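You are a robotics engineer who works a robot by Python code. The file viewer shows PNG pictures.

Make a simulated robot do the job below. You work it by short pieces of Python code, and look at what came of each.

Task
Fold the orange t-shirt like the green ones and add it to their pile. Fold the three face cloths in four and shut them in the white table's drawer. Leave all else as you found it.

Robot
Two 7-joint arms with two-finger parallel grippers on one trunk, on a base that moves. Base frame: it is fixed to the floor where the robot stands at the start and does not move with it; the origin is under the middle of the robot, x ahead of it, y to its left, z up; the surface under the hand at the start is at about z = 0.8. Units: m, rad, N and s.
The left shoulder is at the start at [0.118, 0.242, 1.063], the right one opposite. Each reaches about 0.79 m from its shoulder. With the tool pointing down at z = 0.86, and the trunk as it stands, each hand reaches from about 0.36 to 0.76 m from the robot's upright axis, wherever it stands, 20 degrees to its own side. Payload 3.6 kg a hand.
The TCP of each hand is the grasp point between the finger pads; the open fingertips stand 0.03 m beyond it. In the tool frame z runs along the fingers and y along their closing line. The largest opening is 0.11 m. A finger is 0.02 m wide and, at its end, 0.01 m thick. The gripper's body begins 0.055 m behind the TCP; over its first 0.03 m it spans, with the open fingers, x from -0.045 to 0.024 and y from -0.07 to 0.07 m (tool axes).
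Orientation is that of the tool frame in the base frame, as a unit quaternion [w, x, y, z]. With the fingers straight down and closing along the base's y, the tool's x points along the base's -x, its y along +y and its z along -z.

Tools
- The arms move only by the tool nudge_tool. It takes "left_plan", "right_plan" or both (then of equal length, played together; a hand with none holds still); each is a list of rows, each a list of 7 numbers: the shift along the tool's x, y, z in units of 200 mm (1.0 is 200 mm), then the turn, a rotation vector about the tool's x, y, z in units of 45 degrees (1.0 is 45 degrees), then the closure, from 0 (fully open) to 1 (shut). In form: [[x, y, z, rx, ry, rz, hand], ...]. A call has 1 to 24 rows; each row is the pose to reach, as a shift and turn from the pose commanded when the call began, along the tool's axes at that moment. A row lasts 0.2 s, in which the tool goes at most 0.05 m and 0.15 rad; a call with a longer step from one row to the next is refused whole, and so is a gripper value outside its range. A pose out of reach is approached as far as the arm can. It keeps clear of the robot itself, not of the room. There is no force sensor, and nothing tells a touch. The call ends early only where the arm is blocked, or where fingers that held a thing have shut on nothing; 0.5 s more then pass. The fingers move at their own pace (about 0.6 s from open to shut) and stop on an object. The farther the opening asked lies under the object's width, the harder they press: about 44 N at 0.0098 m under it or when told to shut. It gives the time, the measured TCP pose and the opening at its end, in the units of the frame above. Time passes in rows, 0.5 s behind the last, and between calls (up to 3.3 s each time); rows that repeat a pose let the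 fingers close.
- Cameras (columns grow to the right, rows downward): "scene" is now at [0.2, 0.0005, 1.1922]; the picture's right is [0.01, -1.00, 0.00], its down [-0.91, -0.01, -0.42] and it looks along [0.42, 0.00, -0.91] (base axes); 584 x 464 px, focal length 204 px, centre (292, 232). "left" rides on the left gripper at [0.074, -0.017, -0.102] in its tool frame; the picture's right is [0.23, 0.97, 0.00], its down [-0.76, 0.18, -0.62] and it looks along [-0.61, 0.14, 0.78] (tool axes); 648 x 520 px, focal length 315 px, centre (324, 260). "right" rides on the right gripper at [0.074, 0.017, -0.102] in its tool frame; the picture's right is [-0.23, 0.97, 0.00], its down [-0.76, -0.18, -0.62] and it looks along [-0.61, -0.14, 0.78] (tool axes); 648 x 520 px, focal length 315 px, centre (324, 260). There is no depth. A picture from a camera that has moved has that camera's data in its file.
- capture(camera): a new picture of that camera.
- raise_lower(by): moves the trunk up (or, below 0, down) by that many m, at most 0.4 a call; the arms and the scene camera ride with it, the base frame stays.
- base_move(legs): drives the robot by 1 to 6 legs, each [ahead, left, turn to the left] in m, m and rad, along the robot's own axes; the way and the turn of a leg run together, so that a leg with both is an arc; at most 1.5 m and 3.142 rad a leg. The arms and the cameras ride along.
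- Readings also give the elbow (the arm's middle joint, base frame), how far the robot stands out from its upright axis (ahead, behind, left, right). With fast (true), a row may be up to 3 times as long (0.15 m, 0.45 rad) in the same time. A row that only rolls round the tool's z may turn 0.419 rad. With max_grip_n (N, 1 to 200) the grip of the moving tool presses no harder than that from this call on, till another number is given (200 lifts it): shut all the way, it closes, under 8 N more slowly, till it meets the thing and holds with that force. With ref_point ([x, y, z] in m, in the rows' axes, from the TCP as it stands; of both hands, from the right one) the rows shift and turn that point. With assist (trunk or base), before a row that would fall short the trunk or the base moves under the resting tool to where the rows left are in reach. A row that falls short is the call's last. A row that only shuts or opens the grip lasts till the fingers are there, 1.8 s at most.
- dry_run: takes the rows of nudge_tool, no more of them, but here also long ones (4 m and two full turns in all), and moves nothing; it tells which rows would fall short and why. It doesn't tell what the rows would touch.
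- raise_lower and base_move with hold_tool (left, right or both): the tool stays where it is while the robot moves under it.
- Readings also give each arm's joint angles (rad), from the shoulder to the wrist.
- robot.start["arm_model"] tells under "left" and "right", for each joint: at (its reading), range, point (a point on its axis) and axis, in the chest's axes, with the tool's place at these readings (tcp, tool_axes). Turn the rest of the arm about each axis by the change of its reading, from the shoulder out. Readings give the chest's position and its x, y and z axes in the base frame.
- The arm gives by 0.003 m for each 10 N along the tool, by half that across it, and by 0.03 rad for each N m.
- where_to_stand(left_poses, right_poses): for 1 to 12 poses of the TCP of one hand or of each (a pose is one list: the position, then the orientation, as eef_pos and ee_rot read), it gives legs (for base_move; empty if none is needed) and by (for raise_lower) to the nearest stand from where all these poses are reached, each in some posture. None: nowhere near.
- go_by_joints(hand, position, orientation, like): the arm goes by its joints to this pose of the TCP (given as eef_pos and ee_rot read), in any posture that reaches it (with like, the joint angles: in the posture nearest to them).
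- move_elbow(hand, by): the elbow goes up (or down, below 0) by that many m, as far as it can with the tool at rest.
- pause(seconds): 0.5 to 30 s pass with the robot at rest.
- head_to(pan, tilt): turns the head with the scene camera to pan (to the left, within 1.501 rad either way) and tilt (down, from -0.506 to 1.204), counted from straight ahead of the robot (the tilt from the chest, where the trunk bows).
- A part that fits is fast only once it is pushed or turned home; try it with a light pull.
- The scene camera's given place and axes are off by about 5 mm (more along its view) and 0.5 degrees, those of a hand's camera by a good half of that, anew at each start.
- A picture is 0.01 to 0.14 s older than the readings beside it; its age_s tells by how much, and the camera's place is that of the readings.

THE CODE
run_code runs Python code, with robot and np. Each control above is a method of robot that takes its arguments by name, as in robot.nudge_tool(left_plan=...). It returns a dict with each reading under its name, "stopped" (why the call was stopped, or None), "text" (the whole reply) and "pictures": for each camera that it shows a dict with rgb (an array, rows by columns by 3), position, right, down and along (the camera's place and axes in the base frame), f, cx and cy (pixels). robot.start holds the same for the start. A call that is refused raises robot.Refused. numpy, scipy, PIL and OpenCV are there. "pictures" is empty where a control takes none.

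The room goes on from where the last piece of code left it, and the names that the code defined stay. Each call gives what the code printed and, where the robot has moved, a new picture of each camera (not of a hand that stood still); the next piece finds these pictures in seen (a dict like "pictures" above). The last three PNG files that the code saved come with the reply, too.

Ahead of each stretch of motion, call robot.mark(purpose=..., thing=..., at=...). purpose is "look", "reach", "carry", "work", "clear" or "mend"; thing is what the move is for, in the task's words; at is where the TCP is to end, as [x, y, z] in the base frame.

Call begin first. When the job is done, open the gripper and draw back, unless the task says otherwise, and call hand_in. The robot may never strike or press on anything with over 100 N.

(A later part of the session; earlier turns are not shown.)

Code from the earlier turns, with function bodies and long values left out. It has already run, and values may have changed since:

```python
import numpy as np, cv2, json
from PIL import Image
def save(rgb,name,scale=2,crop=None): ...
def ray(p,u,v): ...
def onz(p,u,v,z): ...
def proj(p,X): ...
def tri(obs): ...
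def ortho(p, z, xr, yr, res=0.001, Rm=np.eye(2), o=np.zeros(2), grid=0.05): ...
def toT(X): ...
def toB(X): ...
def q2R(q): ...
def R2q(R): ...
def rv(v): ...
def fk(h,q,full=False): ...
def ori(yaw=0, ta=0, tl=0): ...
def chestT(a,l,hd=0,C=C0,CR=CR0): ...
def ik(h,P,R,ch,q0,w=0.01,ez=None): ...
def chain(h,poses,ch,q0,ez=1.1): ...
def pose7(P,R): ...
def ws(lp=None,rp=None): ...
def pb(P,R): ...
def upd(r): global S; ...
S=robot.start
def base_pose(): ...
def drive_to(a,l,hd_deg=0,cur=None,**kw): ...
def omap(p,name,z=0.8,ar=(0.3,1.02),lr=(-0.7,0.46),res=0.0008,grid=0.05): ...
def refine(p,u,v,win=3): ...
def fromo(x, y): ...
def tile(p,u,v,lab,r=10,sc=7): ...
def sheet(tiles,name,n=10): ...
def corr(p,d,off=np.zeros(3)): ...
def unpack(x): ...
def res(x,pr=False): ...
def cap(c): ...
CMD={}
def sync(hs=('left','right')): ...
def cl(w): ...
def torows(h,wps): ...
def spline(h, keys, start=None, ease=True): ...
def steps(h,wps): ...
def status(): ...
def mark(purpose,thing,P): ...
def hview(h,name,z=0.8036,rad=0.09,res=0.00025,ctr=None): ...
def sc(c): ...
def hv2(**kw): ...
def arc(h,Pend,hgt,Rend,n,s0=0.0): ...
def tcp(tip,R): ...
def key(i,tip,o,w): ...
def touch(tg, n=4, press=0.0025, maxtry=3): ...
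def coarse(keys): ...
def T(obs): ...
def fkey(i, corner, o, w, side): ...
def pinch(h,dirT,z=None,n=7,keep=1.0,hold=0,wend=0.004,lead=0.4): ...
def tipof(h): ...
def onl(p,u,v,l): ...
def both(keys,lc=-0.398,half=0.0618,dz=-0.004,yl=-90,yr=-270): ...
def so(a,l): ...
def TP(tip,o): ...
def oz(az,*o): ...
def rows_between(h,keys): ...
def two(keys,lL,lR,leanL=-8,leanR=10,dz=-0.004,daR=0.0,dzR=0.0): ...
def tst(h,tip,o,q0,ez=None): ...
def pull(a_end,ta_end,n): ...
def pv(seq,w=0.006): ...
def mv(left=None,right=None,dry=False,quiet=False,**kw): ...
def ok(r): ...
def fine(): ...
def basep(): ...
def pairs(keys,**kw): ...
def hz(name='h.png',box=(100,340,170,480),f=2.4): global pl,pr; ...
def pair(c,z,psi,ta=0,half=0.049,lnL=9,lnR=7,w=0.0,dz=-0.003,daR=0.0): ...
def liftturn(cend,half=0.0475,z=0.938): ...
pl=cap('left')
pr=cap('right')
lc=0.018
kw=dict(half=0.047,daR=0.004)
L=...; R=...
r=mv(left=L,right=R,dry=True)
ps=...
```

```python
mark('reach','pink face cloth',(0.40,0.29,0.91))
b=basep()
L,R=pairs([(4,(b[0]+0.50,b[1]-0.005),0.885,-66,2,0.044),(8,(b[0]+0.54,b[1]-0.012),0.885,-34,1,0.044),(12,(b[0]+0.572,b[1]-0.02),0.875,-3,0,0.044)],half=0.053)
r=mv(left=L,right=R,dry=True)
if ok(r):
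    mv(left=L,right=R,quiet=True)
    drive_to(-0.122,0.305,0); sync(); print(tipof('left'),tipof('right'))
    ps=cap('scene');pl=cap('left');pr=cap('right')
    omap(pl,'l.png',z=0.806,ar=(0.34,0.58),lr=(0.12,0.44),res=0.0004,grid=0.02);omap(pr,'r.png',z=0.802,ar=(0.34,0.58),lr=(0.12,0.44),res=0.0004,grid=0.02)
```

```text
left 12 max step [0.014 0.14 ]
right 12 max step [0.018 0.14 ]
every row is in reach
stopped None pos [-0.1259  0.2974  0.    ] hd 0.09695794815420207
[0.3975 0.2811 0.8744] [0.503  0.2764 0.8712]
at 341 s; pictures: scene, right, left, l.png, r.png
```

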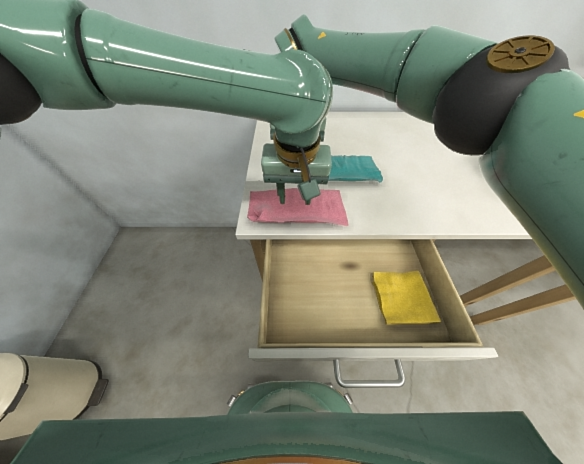

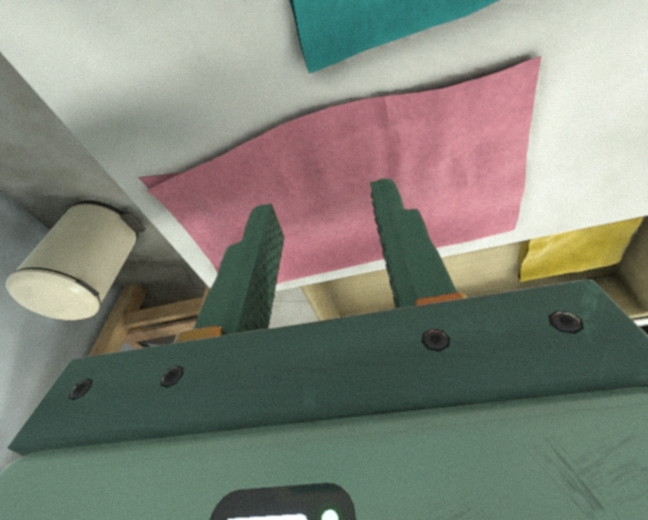

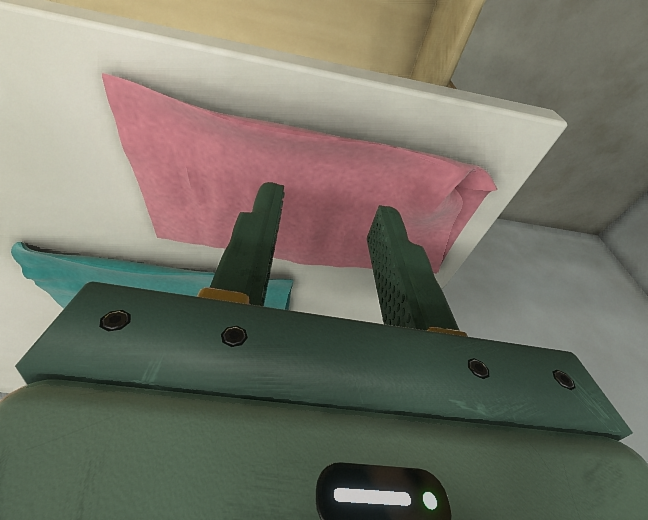

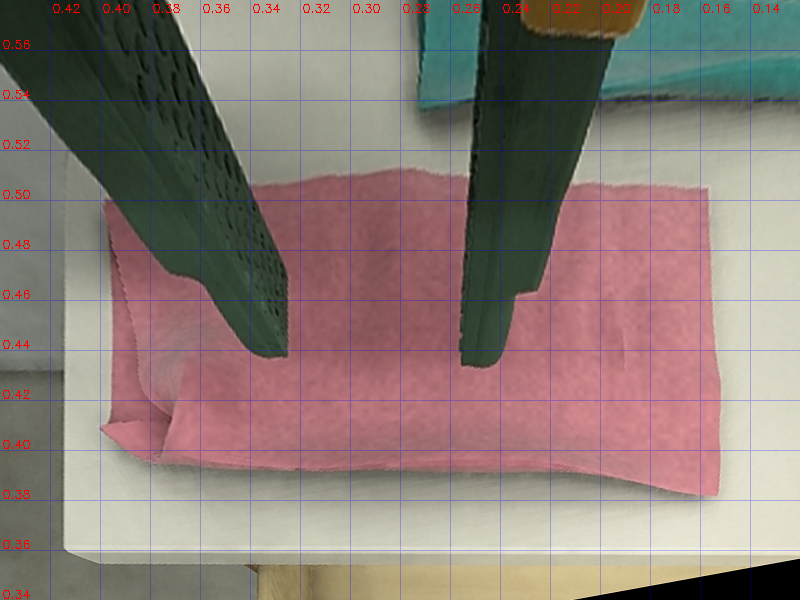

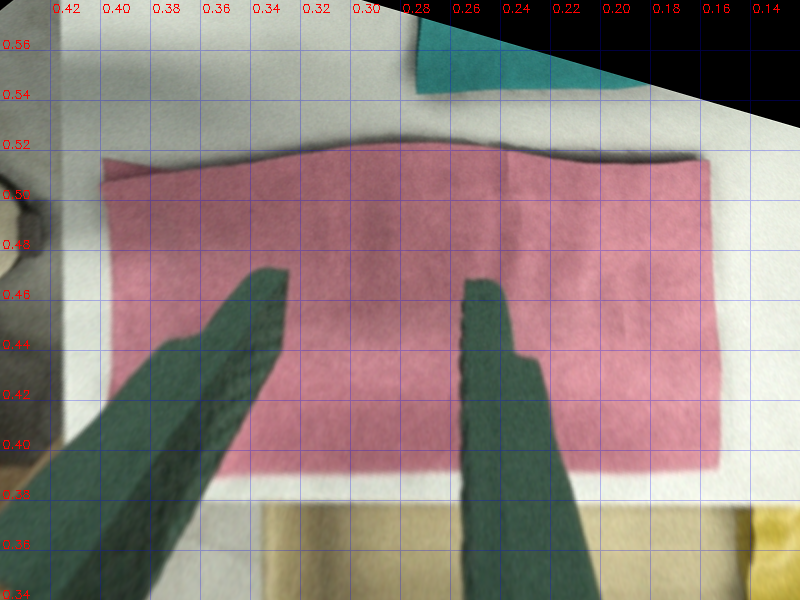

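```python
mark('mend','pink face cloth',(0.39,0.405,0.84))
oL=ori(0,9,0);oR=ori(-180,-7,0);oS=ori(-10,4,0)
pR=np.array([0.507,0.282])
R=spline('right',[key(4,(*pR,0.815),oR,0.044),key(7,(*pR,0.7975),oR,0.044)])
L=spline('left',[key(5,(0.426,0.362,0.84),oS,0.004),key(8,(0.426,0.368,0.8075),oS,0.0),key(9,(0.423,0.371,0.807),oS,0.0),key(15,(0.376,0.408,0.807),oS,0.0),key(18,(0.365,0.40,0.85),oS,0.015),key(22,(0.385,0.32,0.86),oL,0.044)])
r=mv(left=L,right=R,dry=True)
if ok(r):
    mv(left=L,right=R)
    pl=cap('left');omap(pl,'l.png',z=0.806,ar=(0.34,0.58),lr=(0.12,0.44),res=0.0004,grid=0.02)
```

```text
left 22 max step [0.026 0.049]
right 22 max step [0.017 0.013]
every row is in reach
left P [0.3804 0.3196 0.8899] dev mm [ 0.1 -0.4  0.3] rot dev [-0.1 -0.1  0.1] w 0.0439 q [2.14, 0.264, -1.855, 1.794, 2.098, -1.548, 1.957] elb [0.29 0.6  1.14]
right P [0.5105 0.2819 0.8306] dev mm [-0.2 -0.1  3.3] rot dev [-0.3 -0.1 -0. ] w 0.0432 q [1.888, -0.108, -1.95, 0.646, -1.712, 1.775, 0.154] elb [0.3  0.12 1.06]
t 345.5 stopped None chest [-0.0267  0.2982  1.0683]
at 346 s; pictures: scene, right, left, l.png
```

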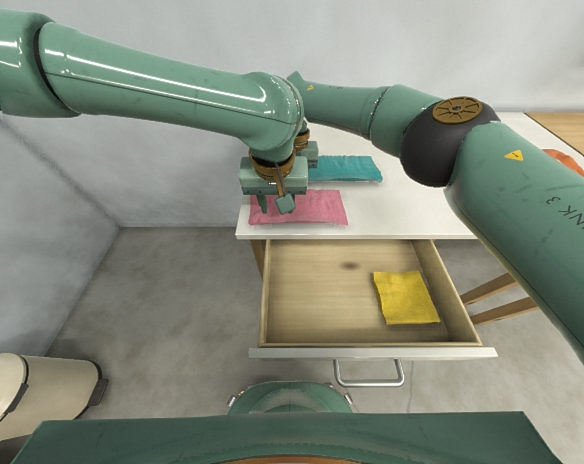

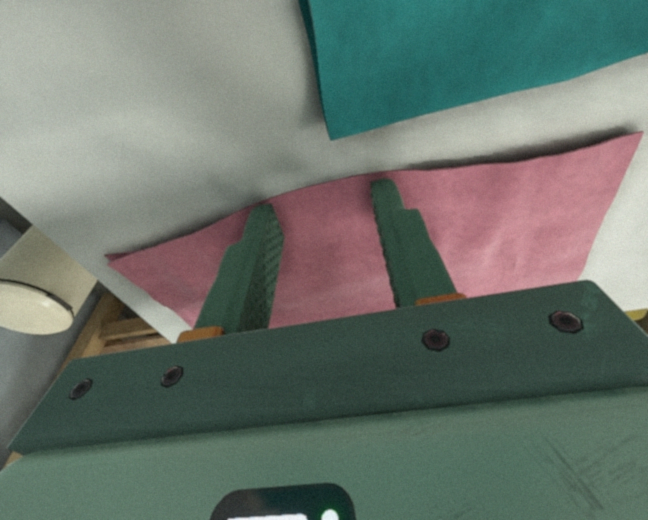

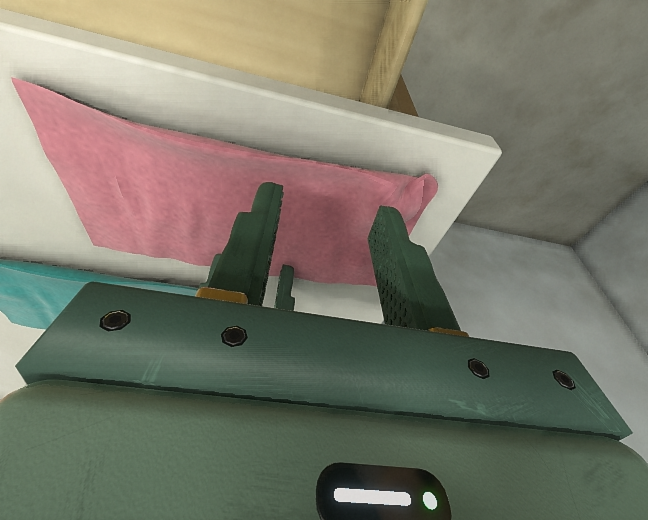

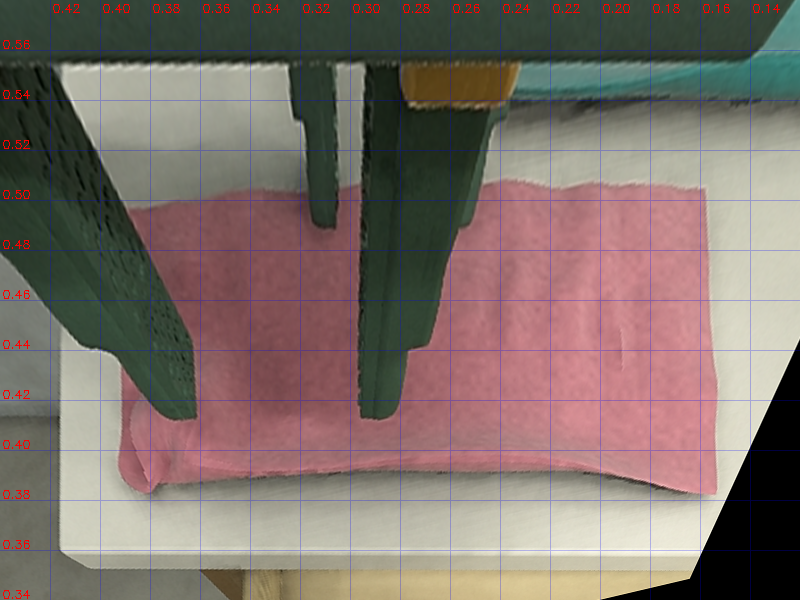

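```python
mark('reach','pink face cloth',(0.398,0.279,0.83))
pL=np.array([0.403,0.279])
L=spline('left',[key(3,(0.398,0.284,0.835),oL,0.044),key(5,(*pL,0.81),oL,0.044)]);L+=spline('left',[key(2,(*pL,0.8003),oL,0.044)],start=L[-1])
r=mv(left=L,dry=True)
if ok(r):
    mv(left=L)
    a_=hview('left',None,z=0.804,rad=0.14,res=0.0004);b_=hview('right',None,z=0.801,rad=0.14,res=0.0004)
    Image.fromarray(np.vstack([a_[200:500,:699],b_[200:500,:699]])).save('m.png')
    dv=toT(S['left_eef_pos'])[2]-CMD['left'][0][2]
    if dv>0.002:
        mark('work','pink face cloth',(0.398,0.279,0.83))
        L=pinch('left',(0,0),z=toT(S['left_eef_pos'])[2]-0.0033,n=4,keep=0); R=pinch('right',(0,0),n=4,keep=0)
        mv(left=L,right=R); hz()
```

```text
left 7 max step [0.019 0.   ]
every row is in reach
left P [0.3978 0.2783 0.8325] dev mm [-0.5 -0.7  2.6] rot dev [-0.1 -0.3 -0.1] w 0.0439 q [1.998, 0.115, -1.888, 1.606, 1.979, -1.485, 1.923] elb [0.3  0.55 1.1 ]
right P [0.5105 0.2819 0.8306] dev mm [-0.2 -0.1  3.3] rot dev [-0.3 -0.1 -0. ] w 0.0432 q [1.888, -0.108, -1.95, 0.644, -1.712, 1.775, 0.154] elb [0.3  0.12 1.06]
t 347.2 stopped None chest [-0.0269  0.2982  1.0684]
left P [0.398  0.278  0.8337] dev mm [-0.3 -1.   4.5] rot dev [ 0.  -0.4 -0.2] w 0.0089 q [2.002, 0.115, -1.887, 1.604, 1.981, -1.487, 1.92] elb [0.3  0.55 1.1 ]
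right P [0.5104 0.2815 0.8306] dev mm [-0.2 -0.5  3.3] rot dev [-0.3 -0.1 -0. ] w 0.0026 q [1.887, -0.108, -1.95, 0.641, -1.712, 1.777, 0.152] elb [0.3  0.12 1.06]
t 358.5 stopped None chest [-0.0271  0.2981  1.0684]
at 359 s; pictures: scene, right, left, m.png, h.png
```

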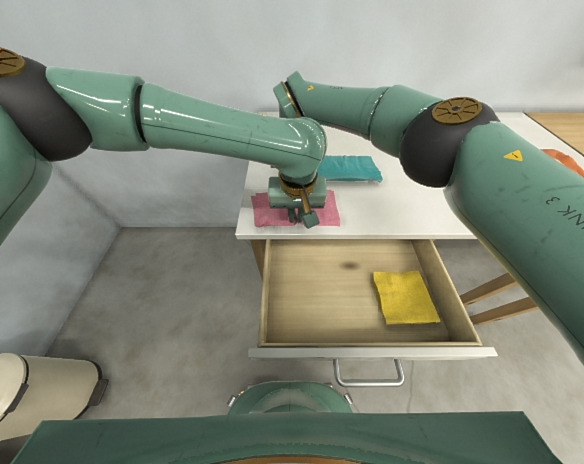

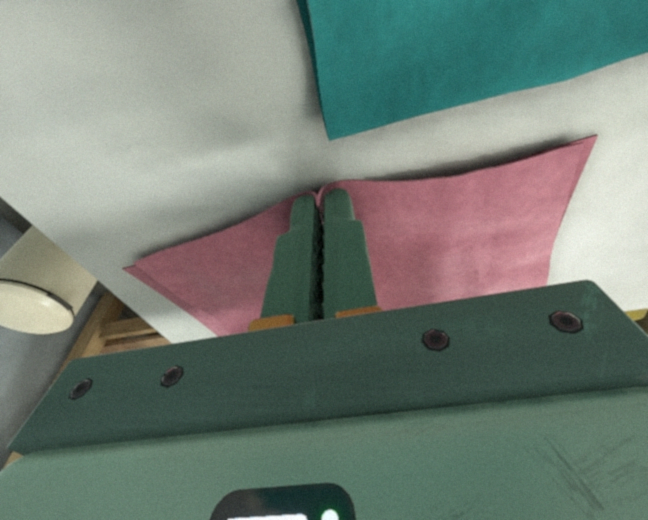

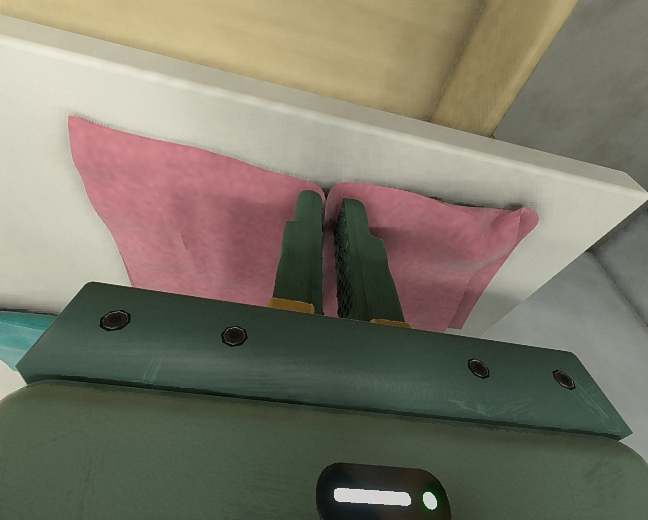

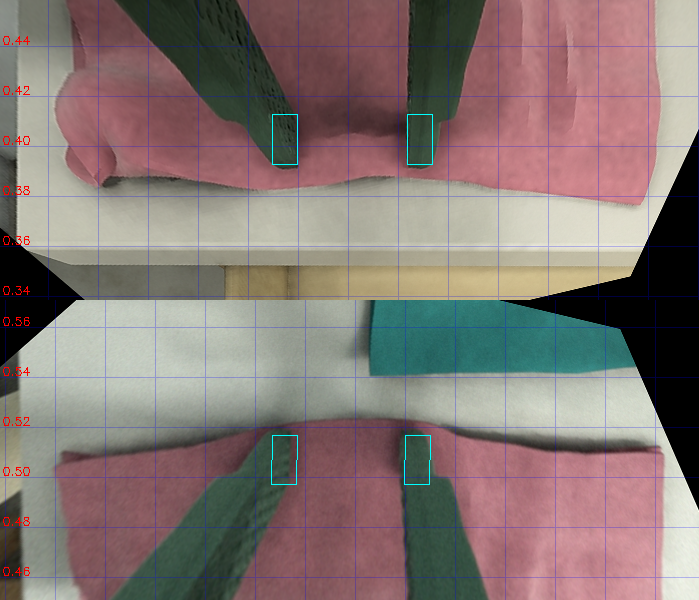

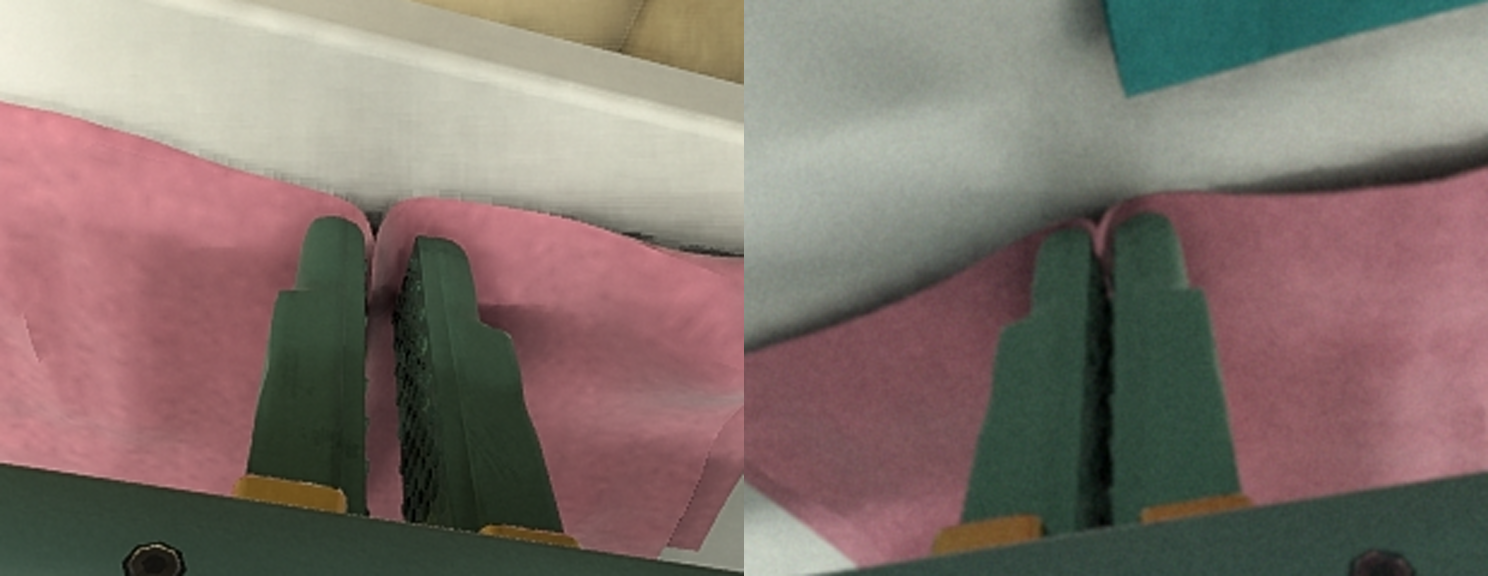

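```python
L=[(CMD['left'][0]+[0,0,0.003],CMD['left'][1],1.0),(CMD['left'][0]+[0,0,0.006],CMD['left'][1],1.0),(CMD['left'][0]+[0,0,0.010],CMD['left'][1],1.0)]
R=[(CMD['right'][0]+[0,0,0.002],CMD['right'][1],1.0),(CMD['right'][0]+[0,0,0.005],CMD['right'][1],1.0),(CMD['right'][0]+[0,0,0.009],CMD['right'][1],1.0)]
mark('work','pink face cloth',(0.40,0.33,0.97))
sv=dict(CMD);CMD['left']=L[-1];CMD['right']=R[-1]
L2,R2=liftturn((0.405,0.283),half=0.049)
CMD.update(sv)
r=mv(left=L+L2,right=R+R2,dry=True)
if ok(r):
    mv(left=L+L2,right=R+R2)
    ps=cap('scene');save(ps['rgb'],'s.png',6,(220,110,370,250));hz(box=(40,340,170,480),f=2.2)
```

```text
left 22 max step [0.021 0.149]
right 22 max step [0.021 0.149]
every row is in reach
left P [0.4023 0.3363 0.9674] dev mm [-0.6 -0.4 -0.2] rot dev [-0.  -0.2  0.2] w 0.003 q [1.941, 0.389, -1.4, 1.693, 2.283, -1.943, 0.375] elb [0.29 0.63 1.1 ]
right P [0.4072 0.2303 0.9652] dev mm [ 0.3 -0.   0.5] rot dev [-0.2  0.1 -0. ] w 0.0026 q [2.169, 0.457, -1.7, 1.71, -1.824, 1.693, 2.29] elb [ 0.27 -0.05  1.15]
t 363.4 stopped None chest [-0.0263  0.2982  1.0684]
at 364 s; pictures: scene, right, left, s.png, h.png
```

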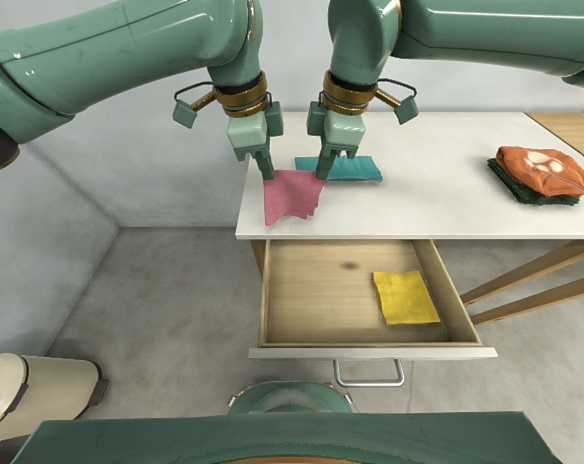

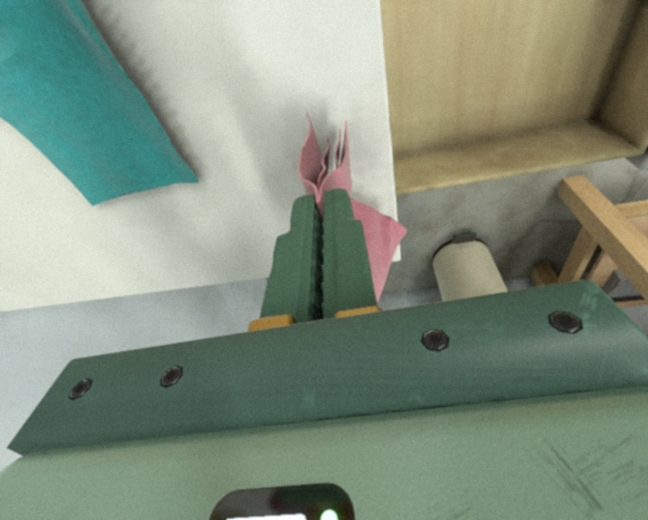

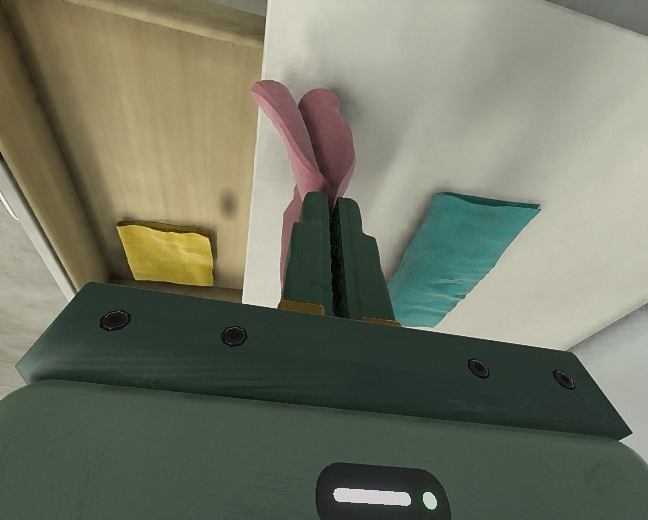

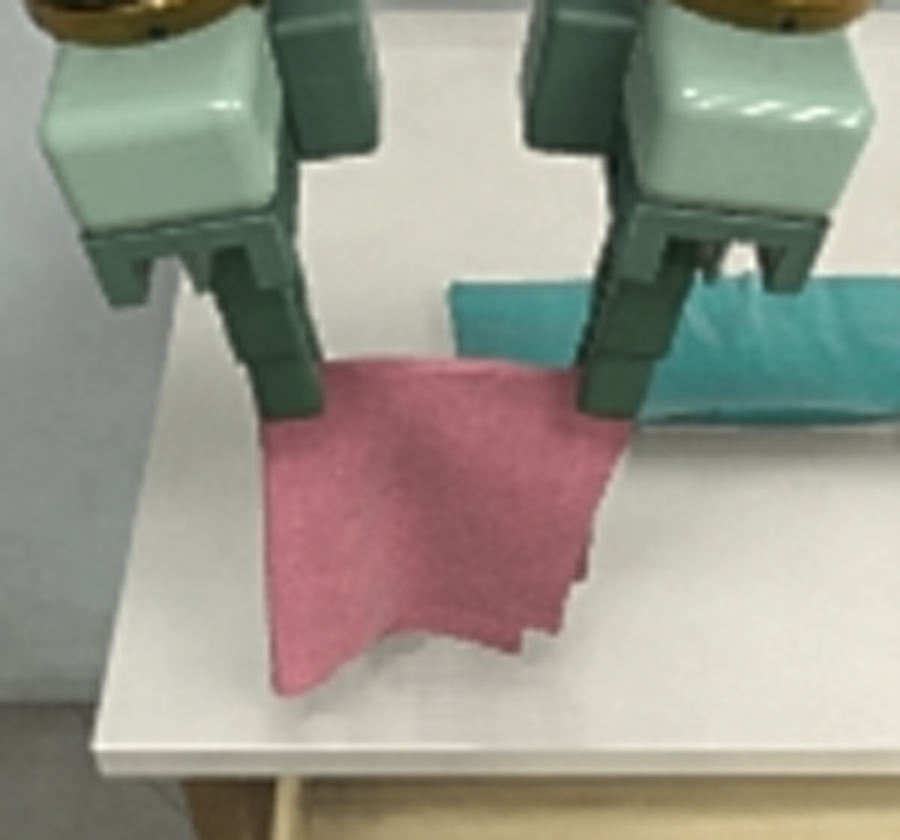

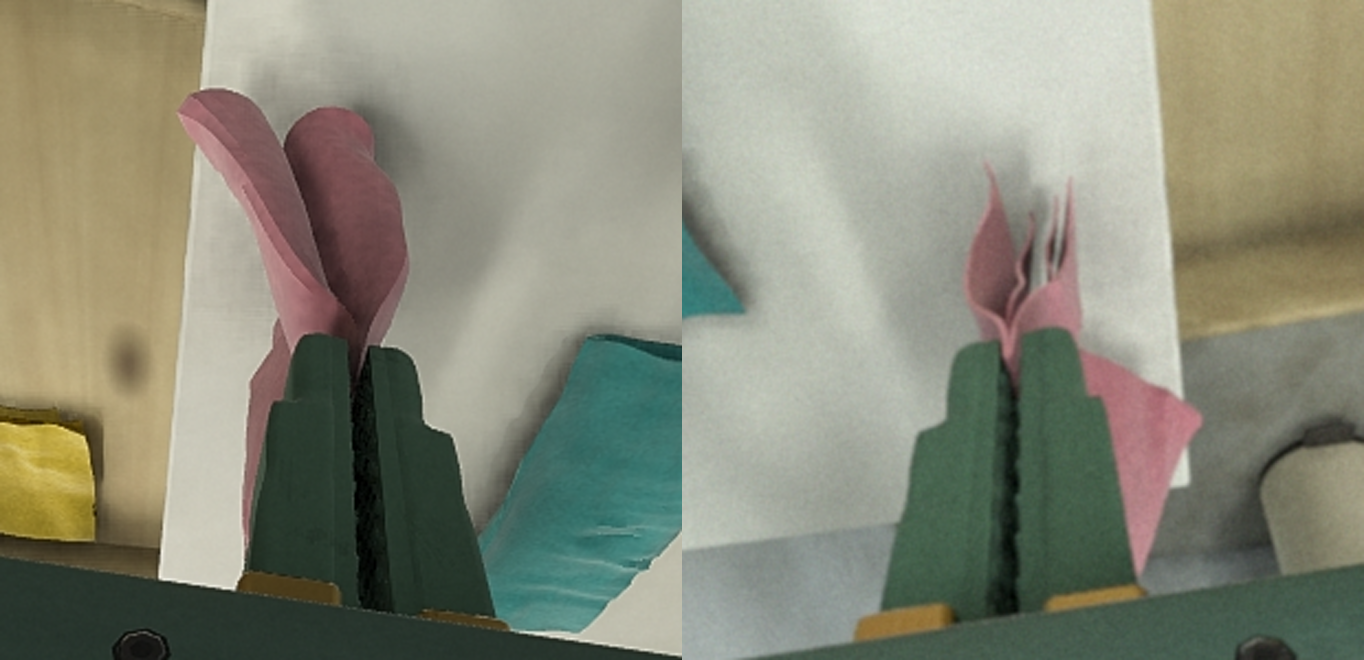

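```python
print('splayed corner',T([(pl,252,92),(pr,406,231),(ps,267.5,225)]),tipof('left'))
mark('carry','pink face cloth',(0.32,0.327,0.97))
drive_to(-0.212,0.283,0); sync(); print(tipof('left'),tipof('right'))
ps=cap('scene');pl=cap('left');pr=cap('right')
omap(pl,'l.png',z=0.763,ar=(0.1,0.42),lr=(0.05,0.42),res=0.0005,grid=0.02)
lc=0.277;kw=dict(half=0.049,daR=0.004)
L,R=pairs([(4,(0.312,lc),0.865,-90,18,0),(8,(0.333,lc),0.808,-90,26,0),(11,(0.318,lc),0.794,-90,25,0),(15,(0.275,lc),0.778,-90,19,0)],**kw)
r=mv(left=L,right=R,dry=True)
```

```text
splayed corner (array([0.3627, 0.3415, 0.8383]), [array([ 3.8, -2.8]), array([3.3, 0.7]), array([ 1.1, -0.2])]) [0.405 0.332 0.938]
stopped None pos [-0.2105  0.2839  0.    ] hd 0.04804627728733403
[0.3182 0.3166 0.9386] [0.3222 0.219  0.936 ]
left 15 max step [0.023 0.061]
right 15 max step [0.023 0.062]
every row is in reach
at 366 s; pictures: scene, right, left, l.png
```

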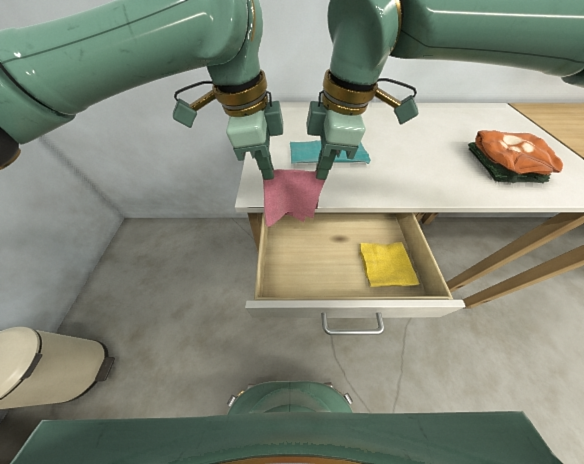

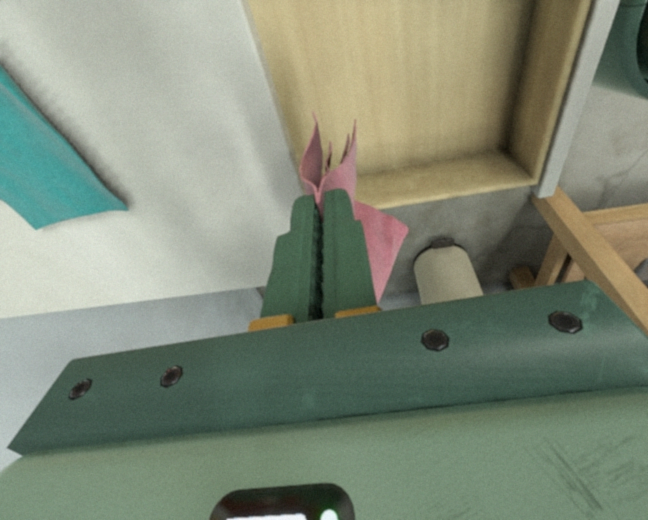

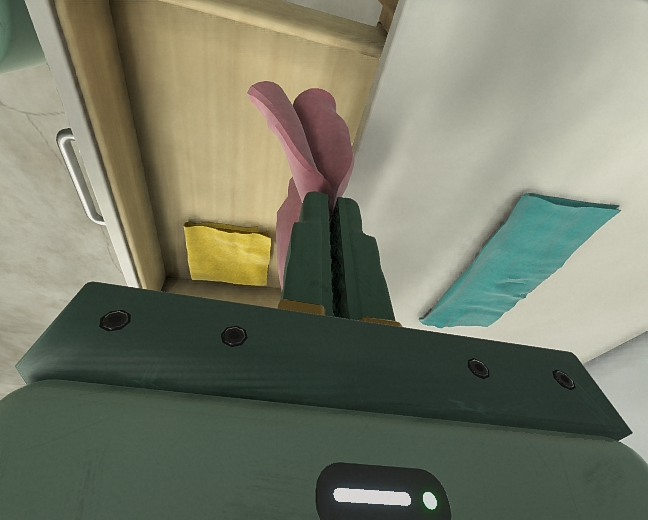

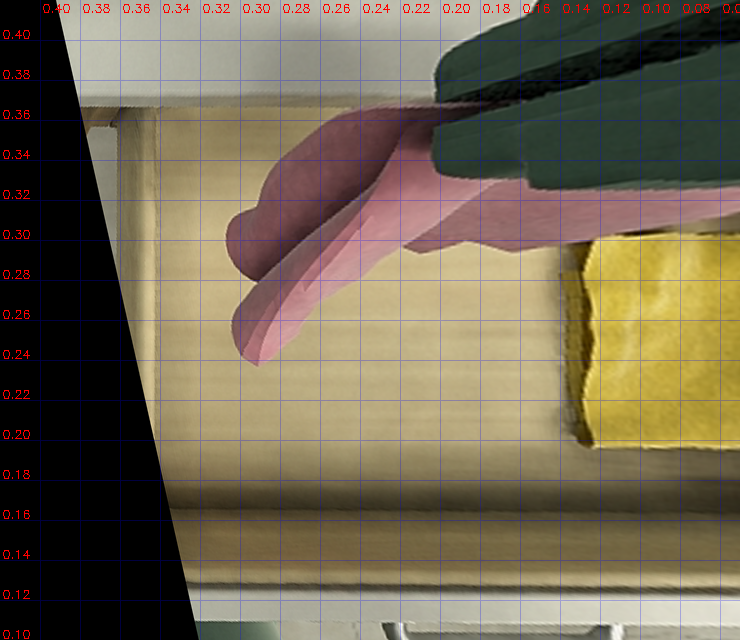

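```python
mark('carry','pink face cloth',(0.195,0.318,0.74))
lc=0.269;kw=dict(half=0.049,daR=0.004,lnL=8,lnR=8)
L,R=pairs([(4,(0.314,lc),0.865,-90,18,0),(8,(0.337,lc),0.808,-90,28,0)],**kw)
r=mv(left=L,right=R,dry=True)
if ok(r):
    mv(left=L,right=R)
    ps=cap('scene');save(ps['rgb'],'s.png',6,(220,170,370,310));hz(box=(40,340,170,480),f=2.2)
```

```text
left 8 max step [0.023 0.061]
right 8 max step [0.023 0.062]
every row is in reach
left P [0.3229 0.3221 0.8341] dev mm [-0.2 -0.1 -0.1] rot dev [-0.   0.2 -0.1] w 0.003 q [1.616, 0.449, -1.524, 1.977, 1.41, -1.724, 0.464] elb [0.19 0.63 1.  ]
right P [0.3266 0.2162 0.8311] dev mm [-0.4  0.4 -0.1] rot dev [ 0.   0.3 -0. ] w 0.0026 q [1.934, 0.503, -1.89, 2.014, -2.524, 1.361, 2.841] elb [ 0.19 -0.08  1.08]
t 367.9 stopped None chest [-0.1131  0.2836  1.0691]
at 368 s; pictures: scene, right, left, s.png, h.png
```

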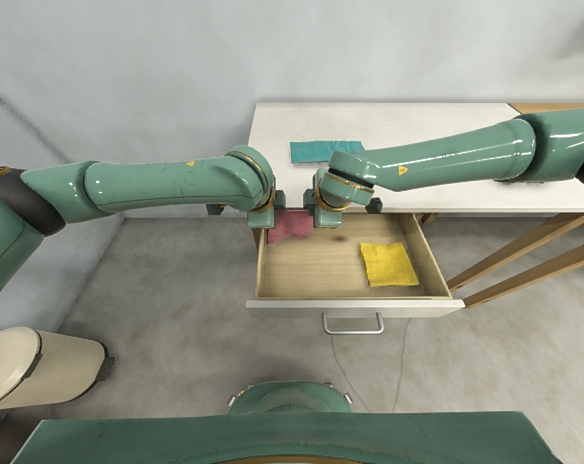

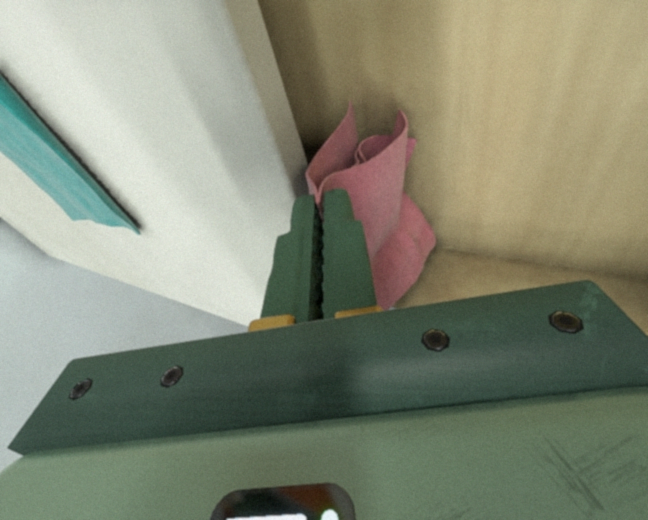

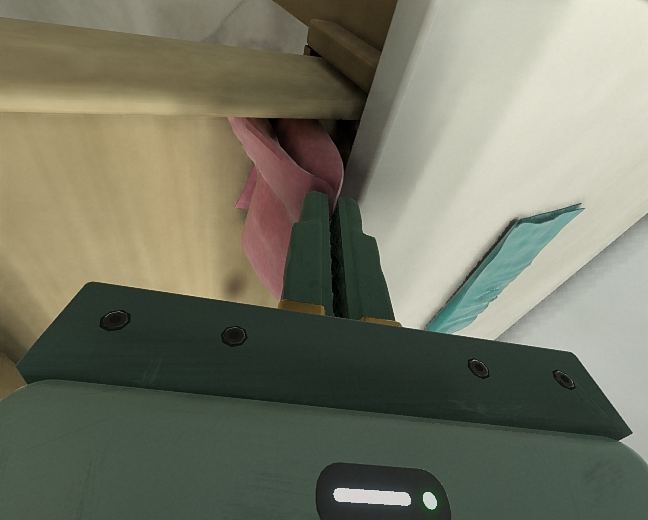

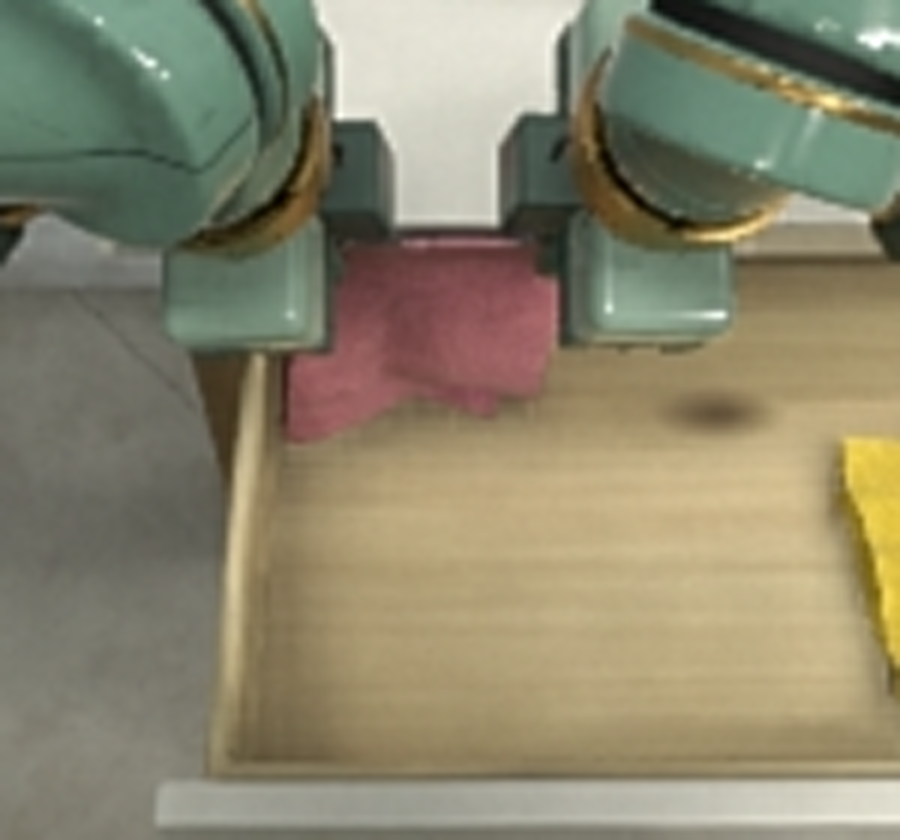

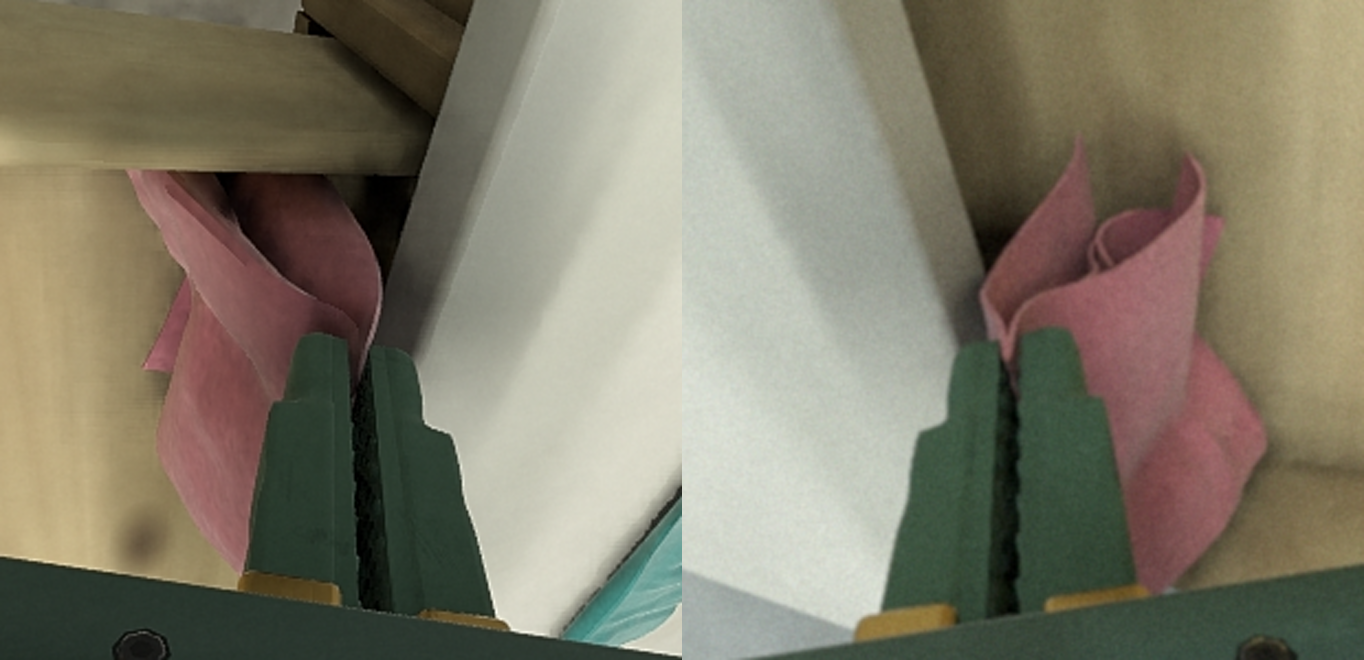

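```python
print('inner corner',T([(pr,417,139),(pl,236,207),(ps,302.5,238)]))
print('splayed',T([(pr,436,241),(ps,268.2,243)]))
L,R=pairs([(3,(0.318,lc),0.799,-90,27,0),(8,(0.268,lc),0.785,-90,21,0)],**kw)
r=mv(left=L,right=R,dry=True)
if ok(r):
    mv(left=L,right=R)
    ps=cap('scene');save(ps['rgb'],'s.png',6,(220,170,370,310));hz(box=(40,340,170,480),f=2.2)
```

```text
inner corner (array([0.3273, 0.2418, 0.7047]), [array([-1. ,  2.4]), array([ 1. , -0.5]), array([0.6, 0.5])])
splayed (array([0.3162, 0.3423, 0.6952]), [array([-2.2,  1.2]), array([0.3, 0.7])])
left 8 max step [0.012 0.021]
right 8 max step [0.012 0.021]
every row is in reach
left P [0.2569 0.3224 0.8128] dev mm [-0.5  0.2  0.1] rot dev [-0.   0.2  0.2] w 0.003 q [1.597, 0.461, -1.58, 2.126, 1.499, -1.787, 0.641] elb [0.19 0.64 0.99]
right P [0.261  0.2165 0.8091] dev mm [-0.3  0.7 -0.6] rot dev [ 0.1 -0.2  0.1] w 0.0026 q [1.895, 0.515, -1.904, 2.169, -2.531, 1.431, 2.932] elb [ 0.19 -0.09  1.07]
t 370.1 stopped None chest [-0.1134  0.2836  1.0693]
at 370 s; pictures: scene, right, left, s.png, h.png
```

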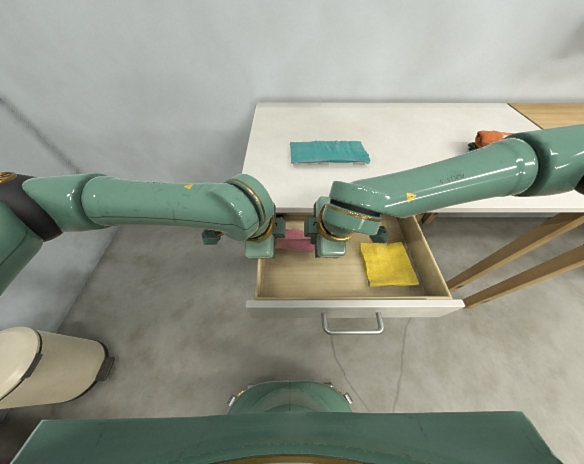

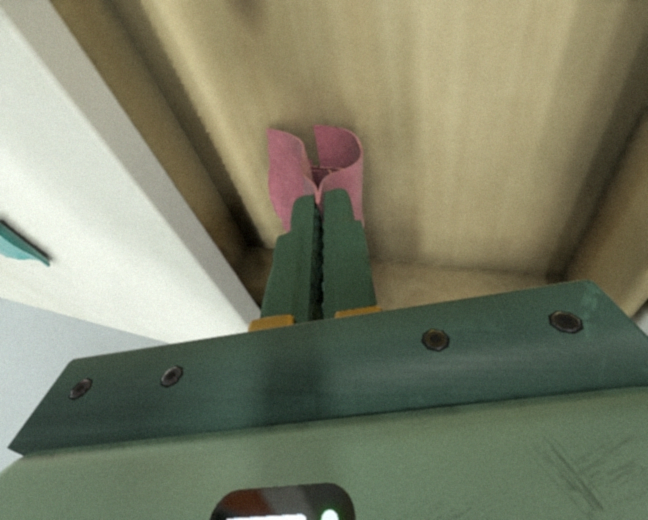

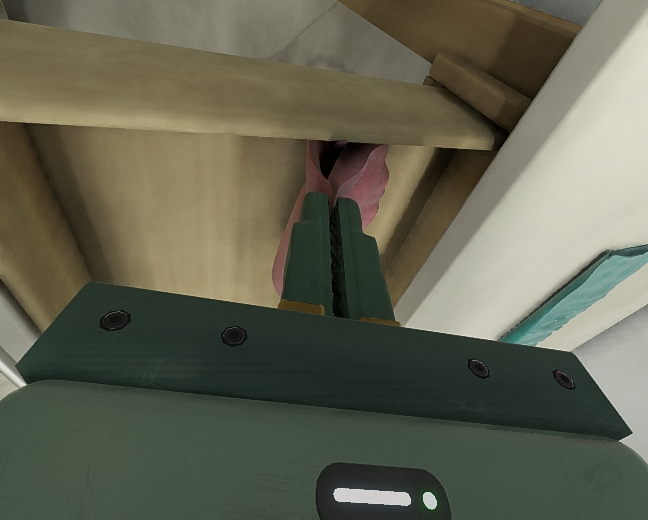

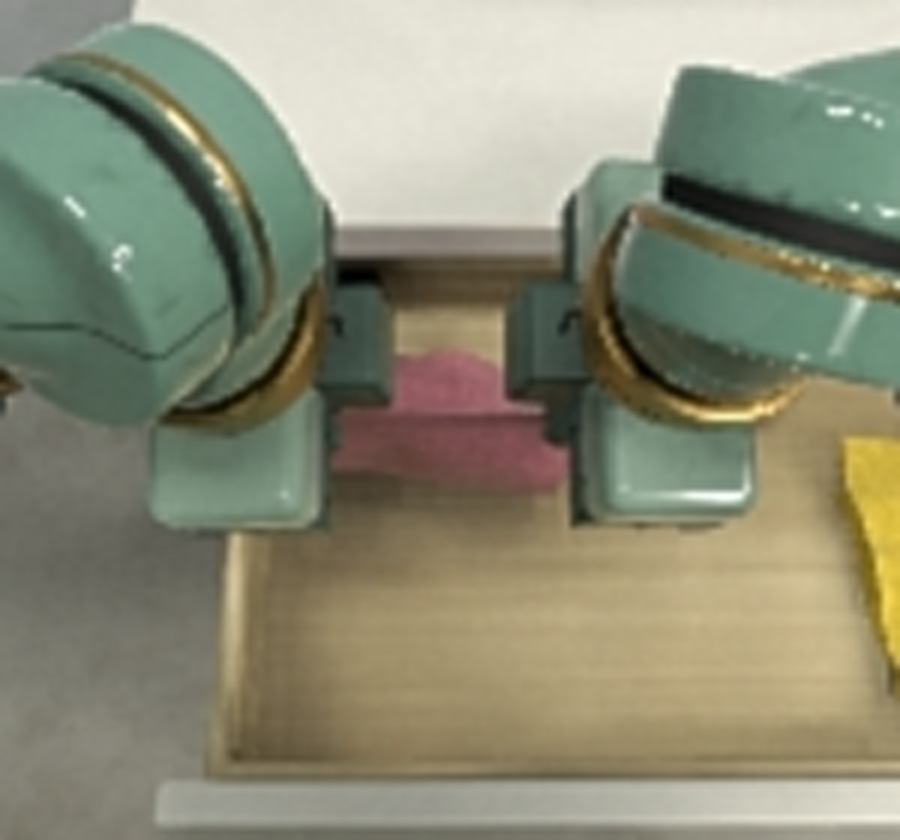

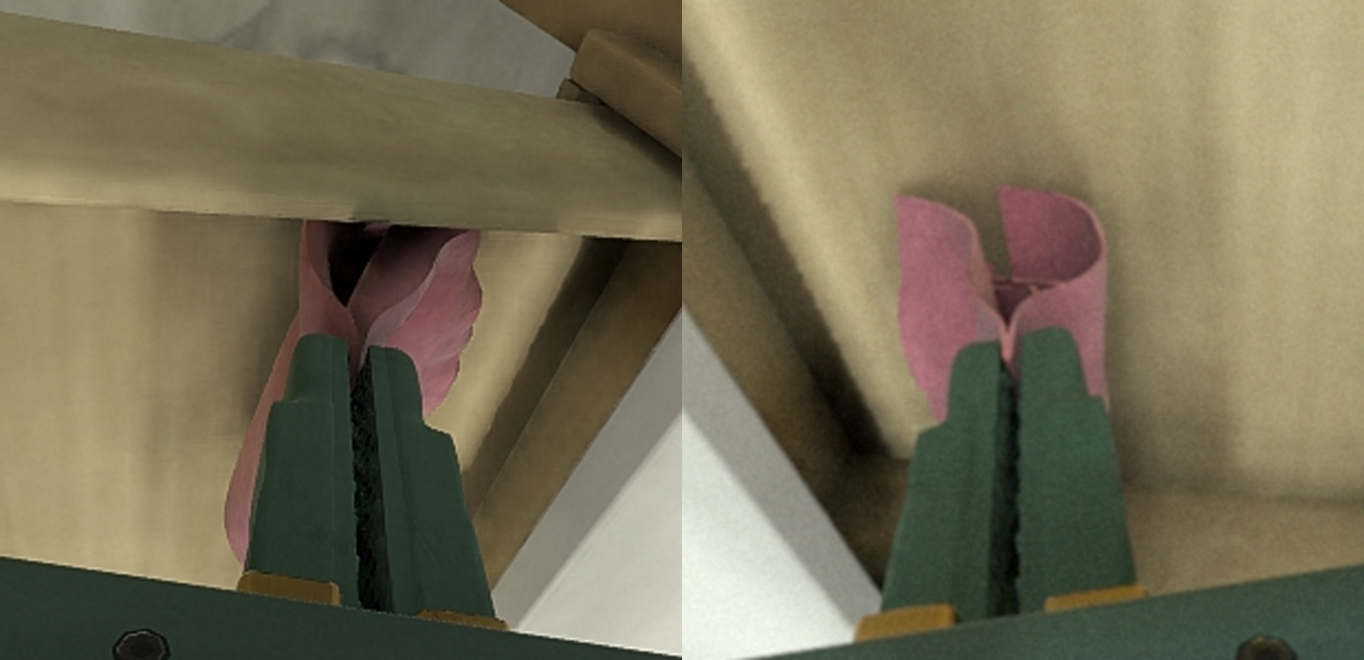

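```python
save(pr['rgb'],'r.png',9,(255,110,385,240))
for nm,(u,v) in dict(top=(268,128),bottom=(314.5,125.5),inner=(315,168),inner2=(330,169)).items(): print(nm,[np.round(toT(onz(pr,u,v,z)),3) for z in(0.692,0.70,0.71)])
```

```text
top [array([0.349, 0.222, 0.692]), array([0.343, 0.218, 0.7  ]), array([0.336, 0.213, 0.71 ])]
bottom [array([0.312, 0.222, 0.692]), array([0.308, 0.219, 0.7  ]), array([0.303, 0.214, 0.71 ])]
inner [array([0.321, 0.255, 0.692]), array([0.316, 0.25 , 0.7  ]), array([0.311, 0.244, 0.71 ])]
inner2 [array([0.309, 0.256, 0.692]), array([0.305, 0.251, 0.7  ]), array([0.3  , 0.245, 0.71 ])]
at 370 s; pictures: r.png
```

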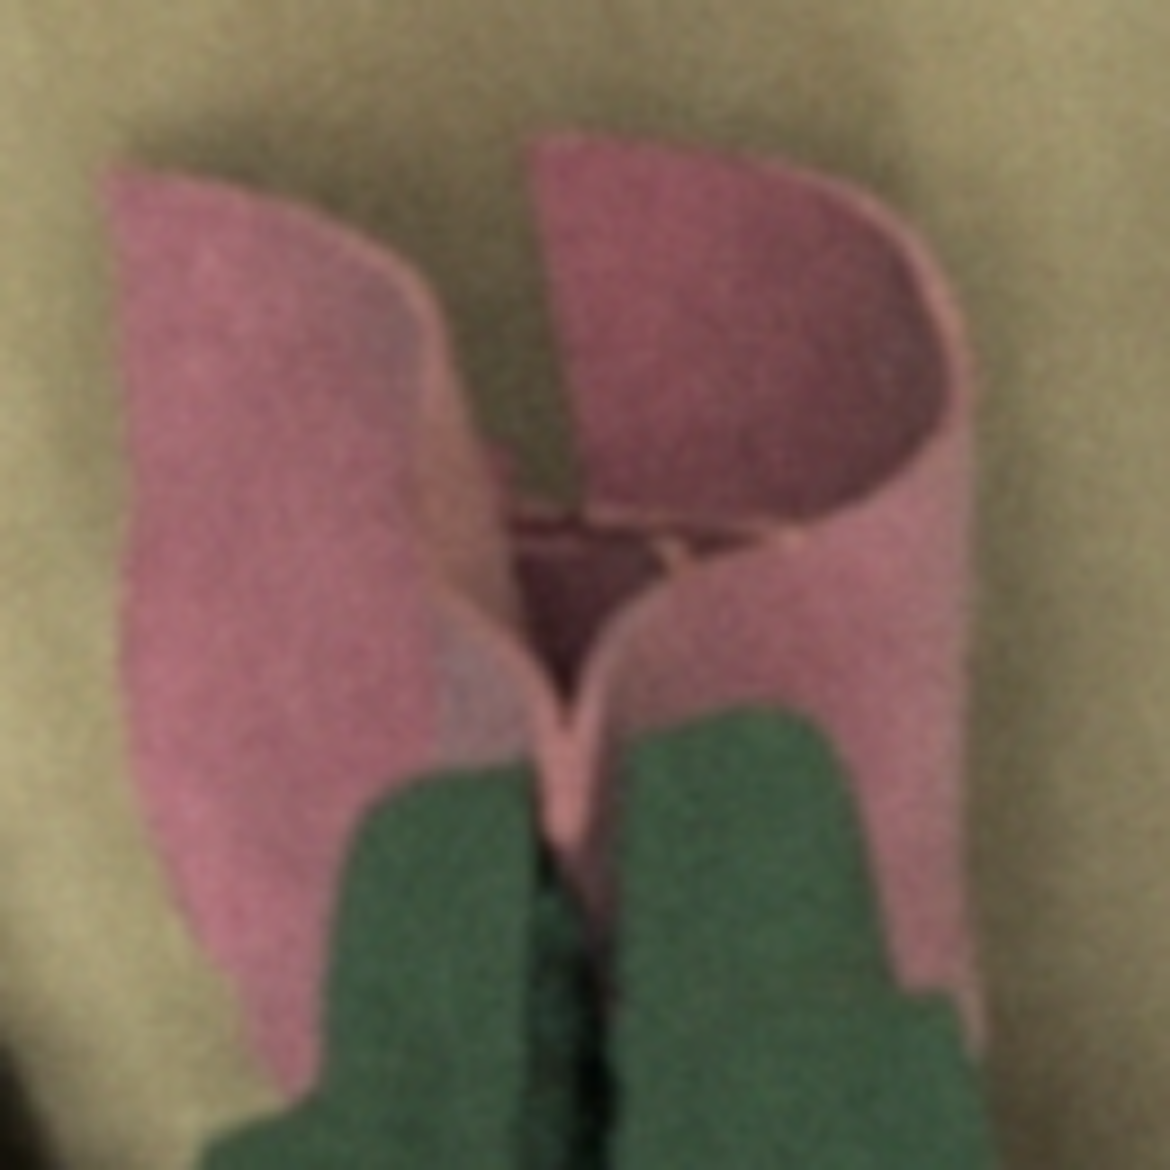

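```python
mark('mend','pink face cloth',(0.28,0.19,0.91))
def slope(tl,ang,ta=4,dist=0.097,deep=0.0,w=0.0,lnL=8):
    # left tip at tl; right tip along the fold line sloping down by ang, hand turned with it
    Ry=rv([0,-np.radians(ta),0]);Rx=rv([np.radians(ang),0,0])
    RL=Ry@rv([0,0,-np.pi/2])@ori(0,lnL,0);RR=Ry@Rx@rv([0,0,-np.pi/2])@ori(-180,-8,0)
    tr=np.array(tl)+Ry@Rx@np.array([0,-dist,-deep])+[0.004,0,-0.003]
    return (np.array(tl,float),RL,0.0),(tr,RR,w)
KL=[];KR=[]
for i,tl,ang,ta in[(4,(0.285,0.312,0.85),2,14),(11,(0.30,0.285,0.925),28,2)]:
    l,r_=slope(tl,ang,ta);KL.append(key(i,*l));KR.append(key(i,*r_))
L,R=spline('left',KL),spline('right',KR)
print([round(float(np.linalg.norm(a[0]+a[1][:,2]*.03-b[0]-b[1][:,2]*.03)),3) for a,b in zip(L,R)],R[-1][1][:,2])
r=mv(left=L,right=R,dry=True)
if ok(r):
    mv(left=L,right=R)
    ps=cap('scene');save(ps['rgb'],'s.png',6,(220,140,370,280));hz(box=(40,340,170,480),f=2.2)
```

```text
[0.098, 0.098, 0.097, 0.097, 0.096, 0.096, 0.096, 0.097, 0.098, 0.099, 0.099] [ 0.0282  0.5878 -0.8085]
left 11 max step [0.021 0.031]
right 11 max step [0.02  0.071]
every row is in reach
left P [0.2989 0.2885 0.9542] dev mm [-0.  -0.7 -0.5] rot dev [-0.  -0.1 -0.2] w 0.003 q [1.93, 0.293, -1.421, 1.669, 2.286, -1.941, 0.442] elb [0.21 0.59 1.09]
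right P [0.3053 0.1827 0.9018] dev mm [0.5 1.  1.1] rot dev [ 0.2 -0.3  0.2] w 0.0026 q [1.791, 0.834, -1.522, 1.913, -1.637, 1.203, 2.222] elb [ 0.14 -0.17  1.05]
t 372.9 stopped None chest [-0.1126  0.2839  1.0683]
at 373 s; pictures: scene, right, left, s.png, h.png
```

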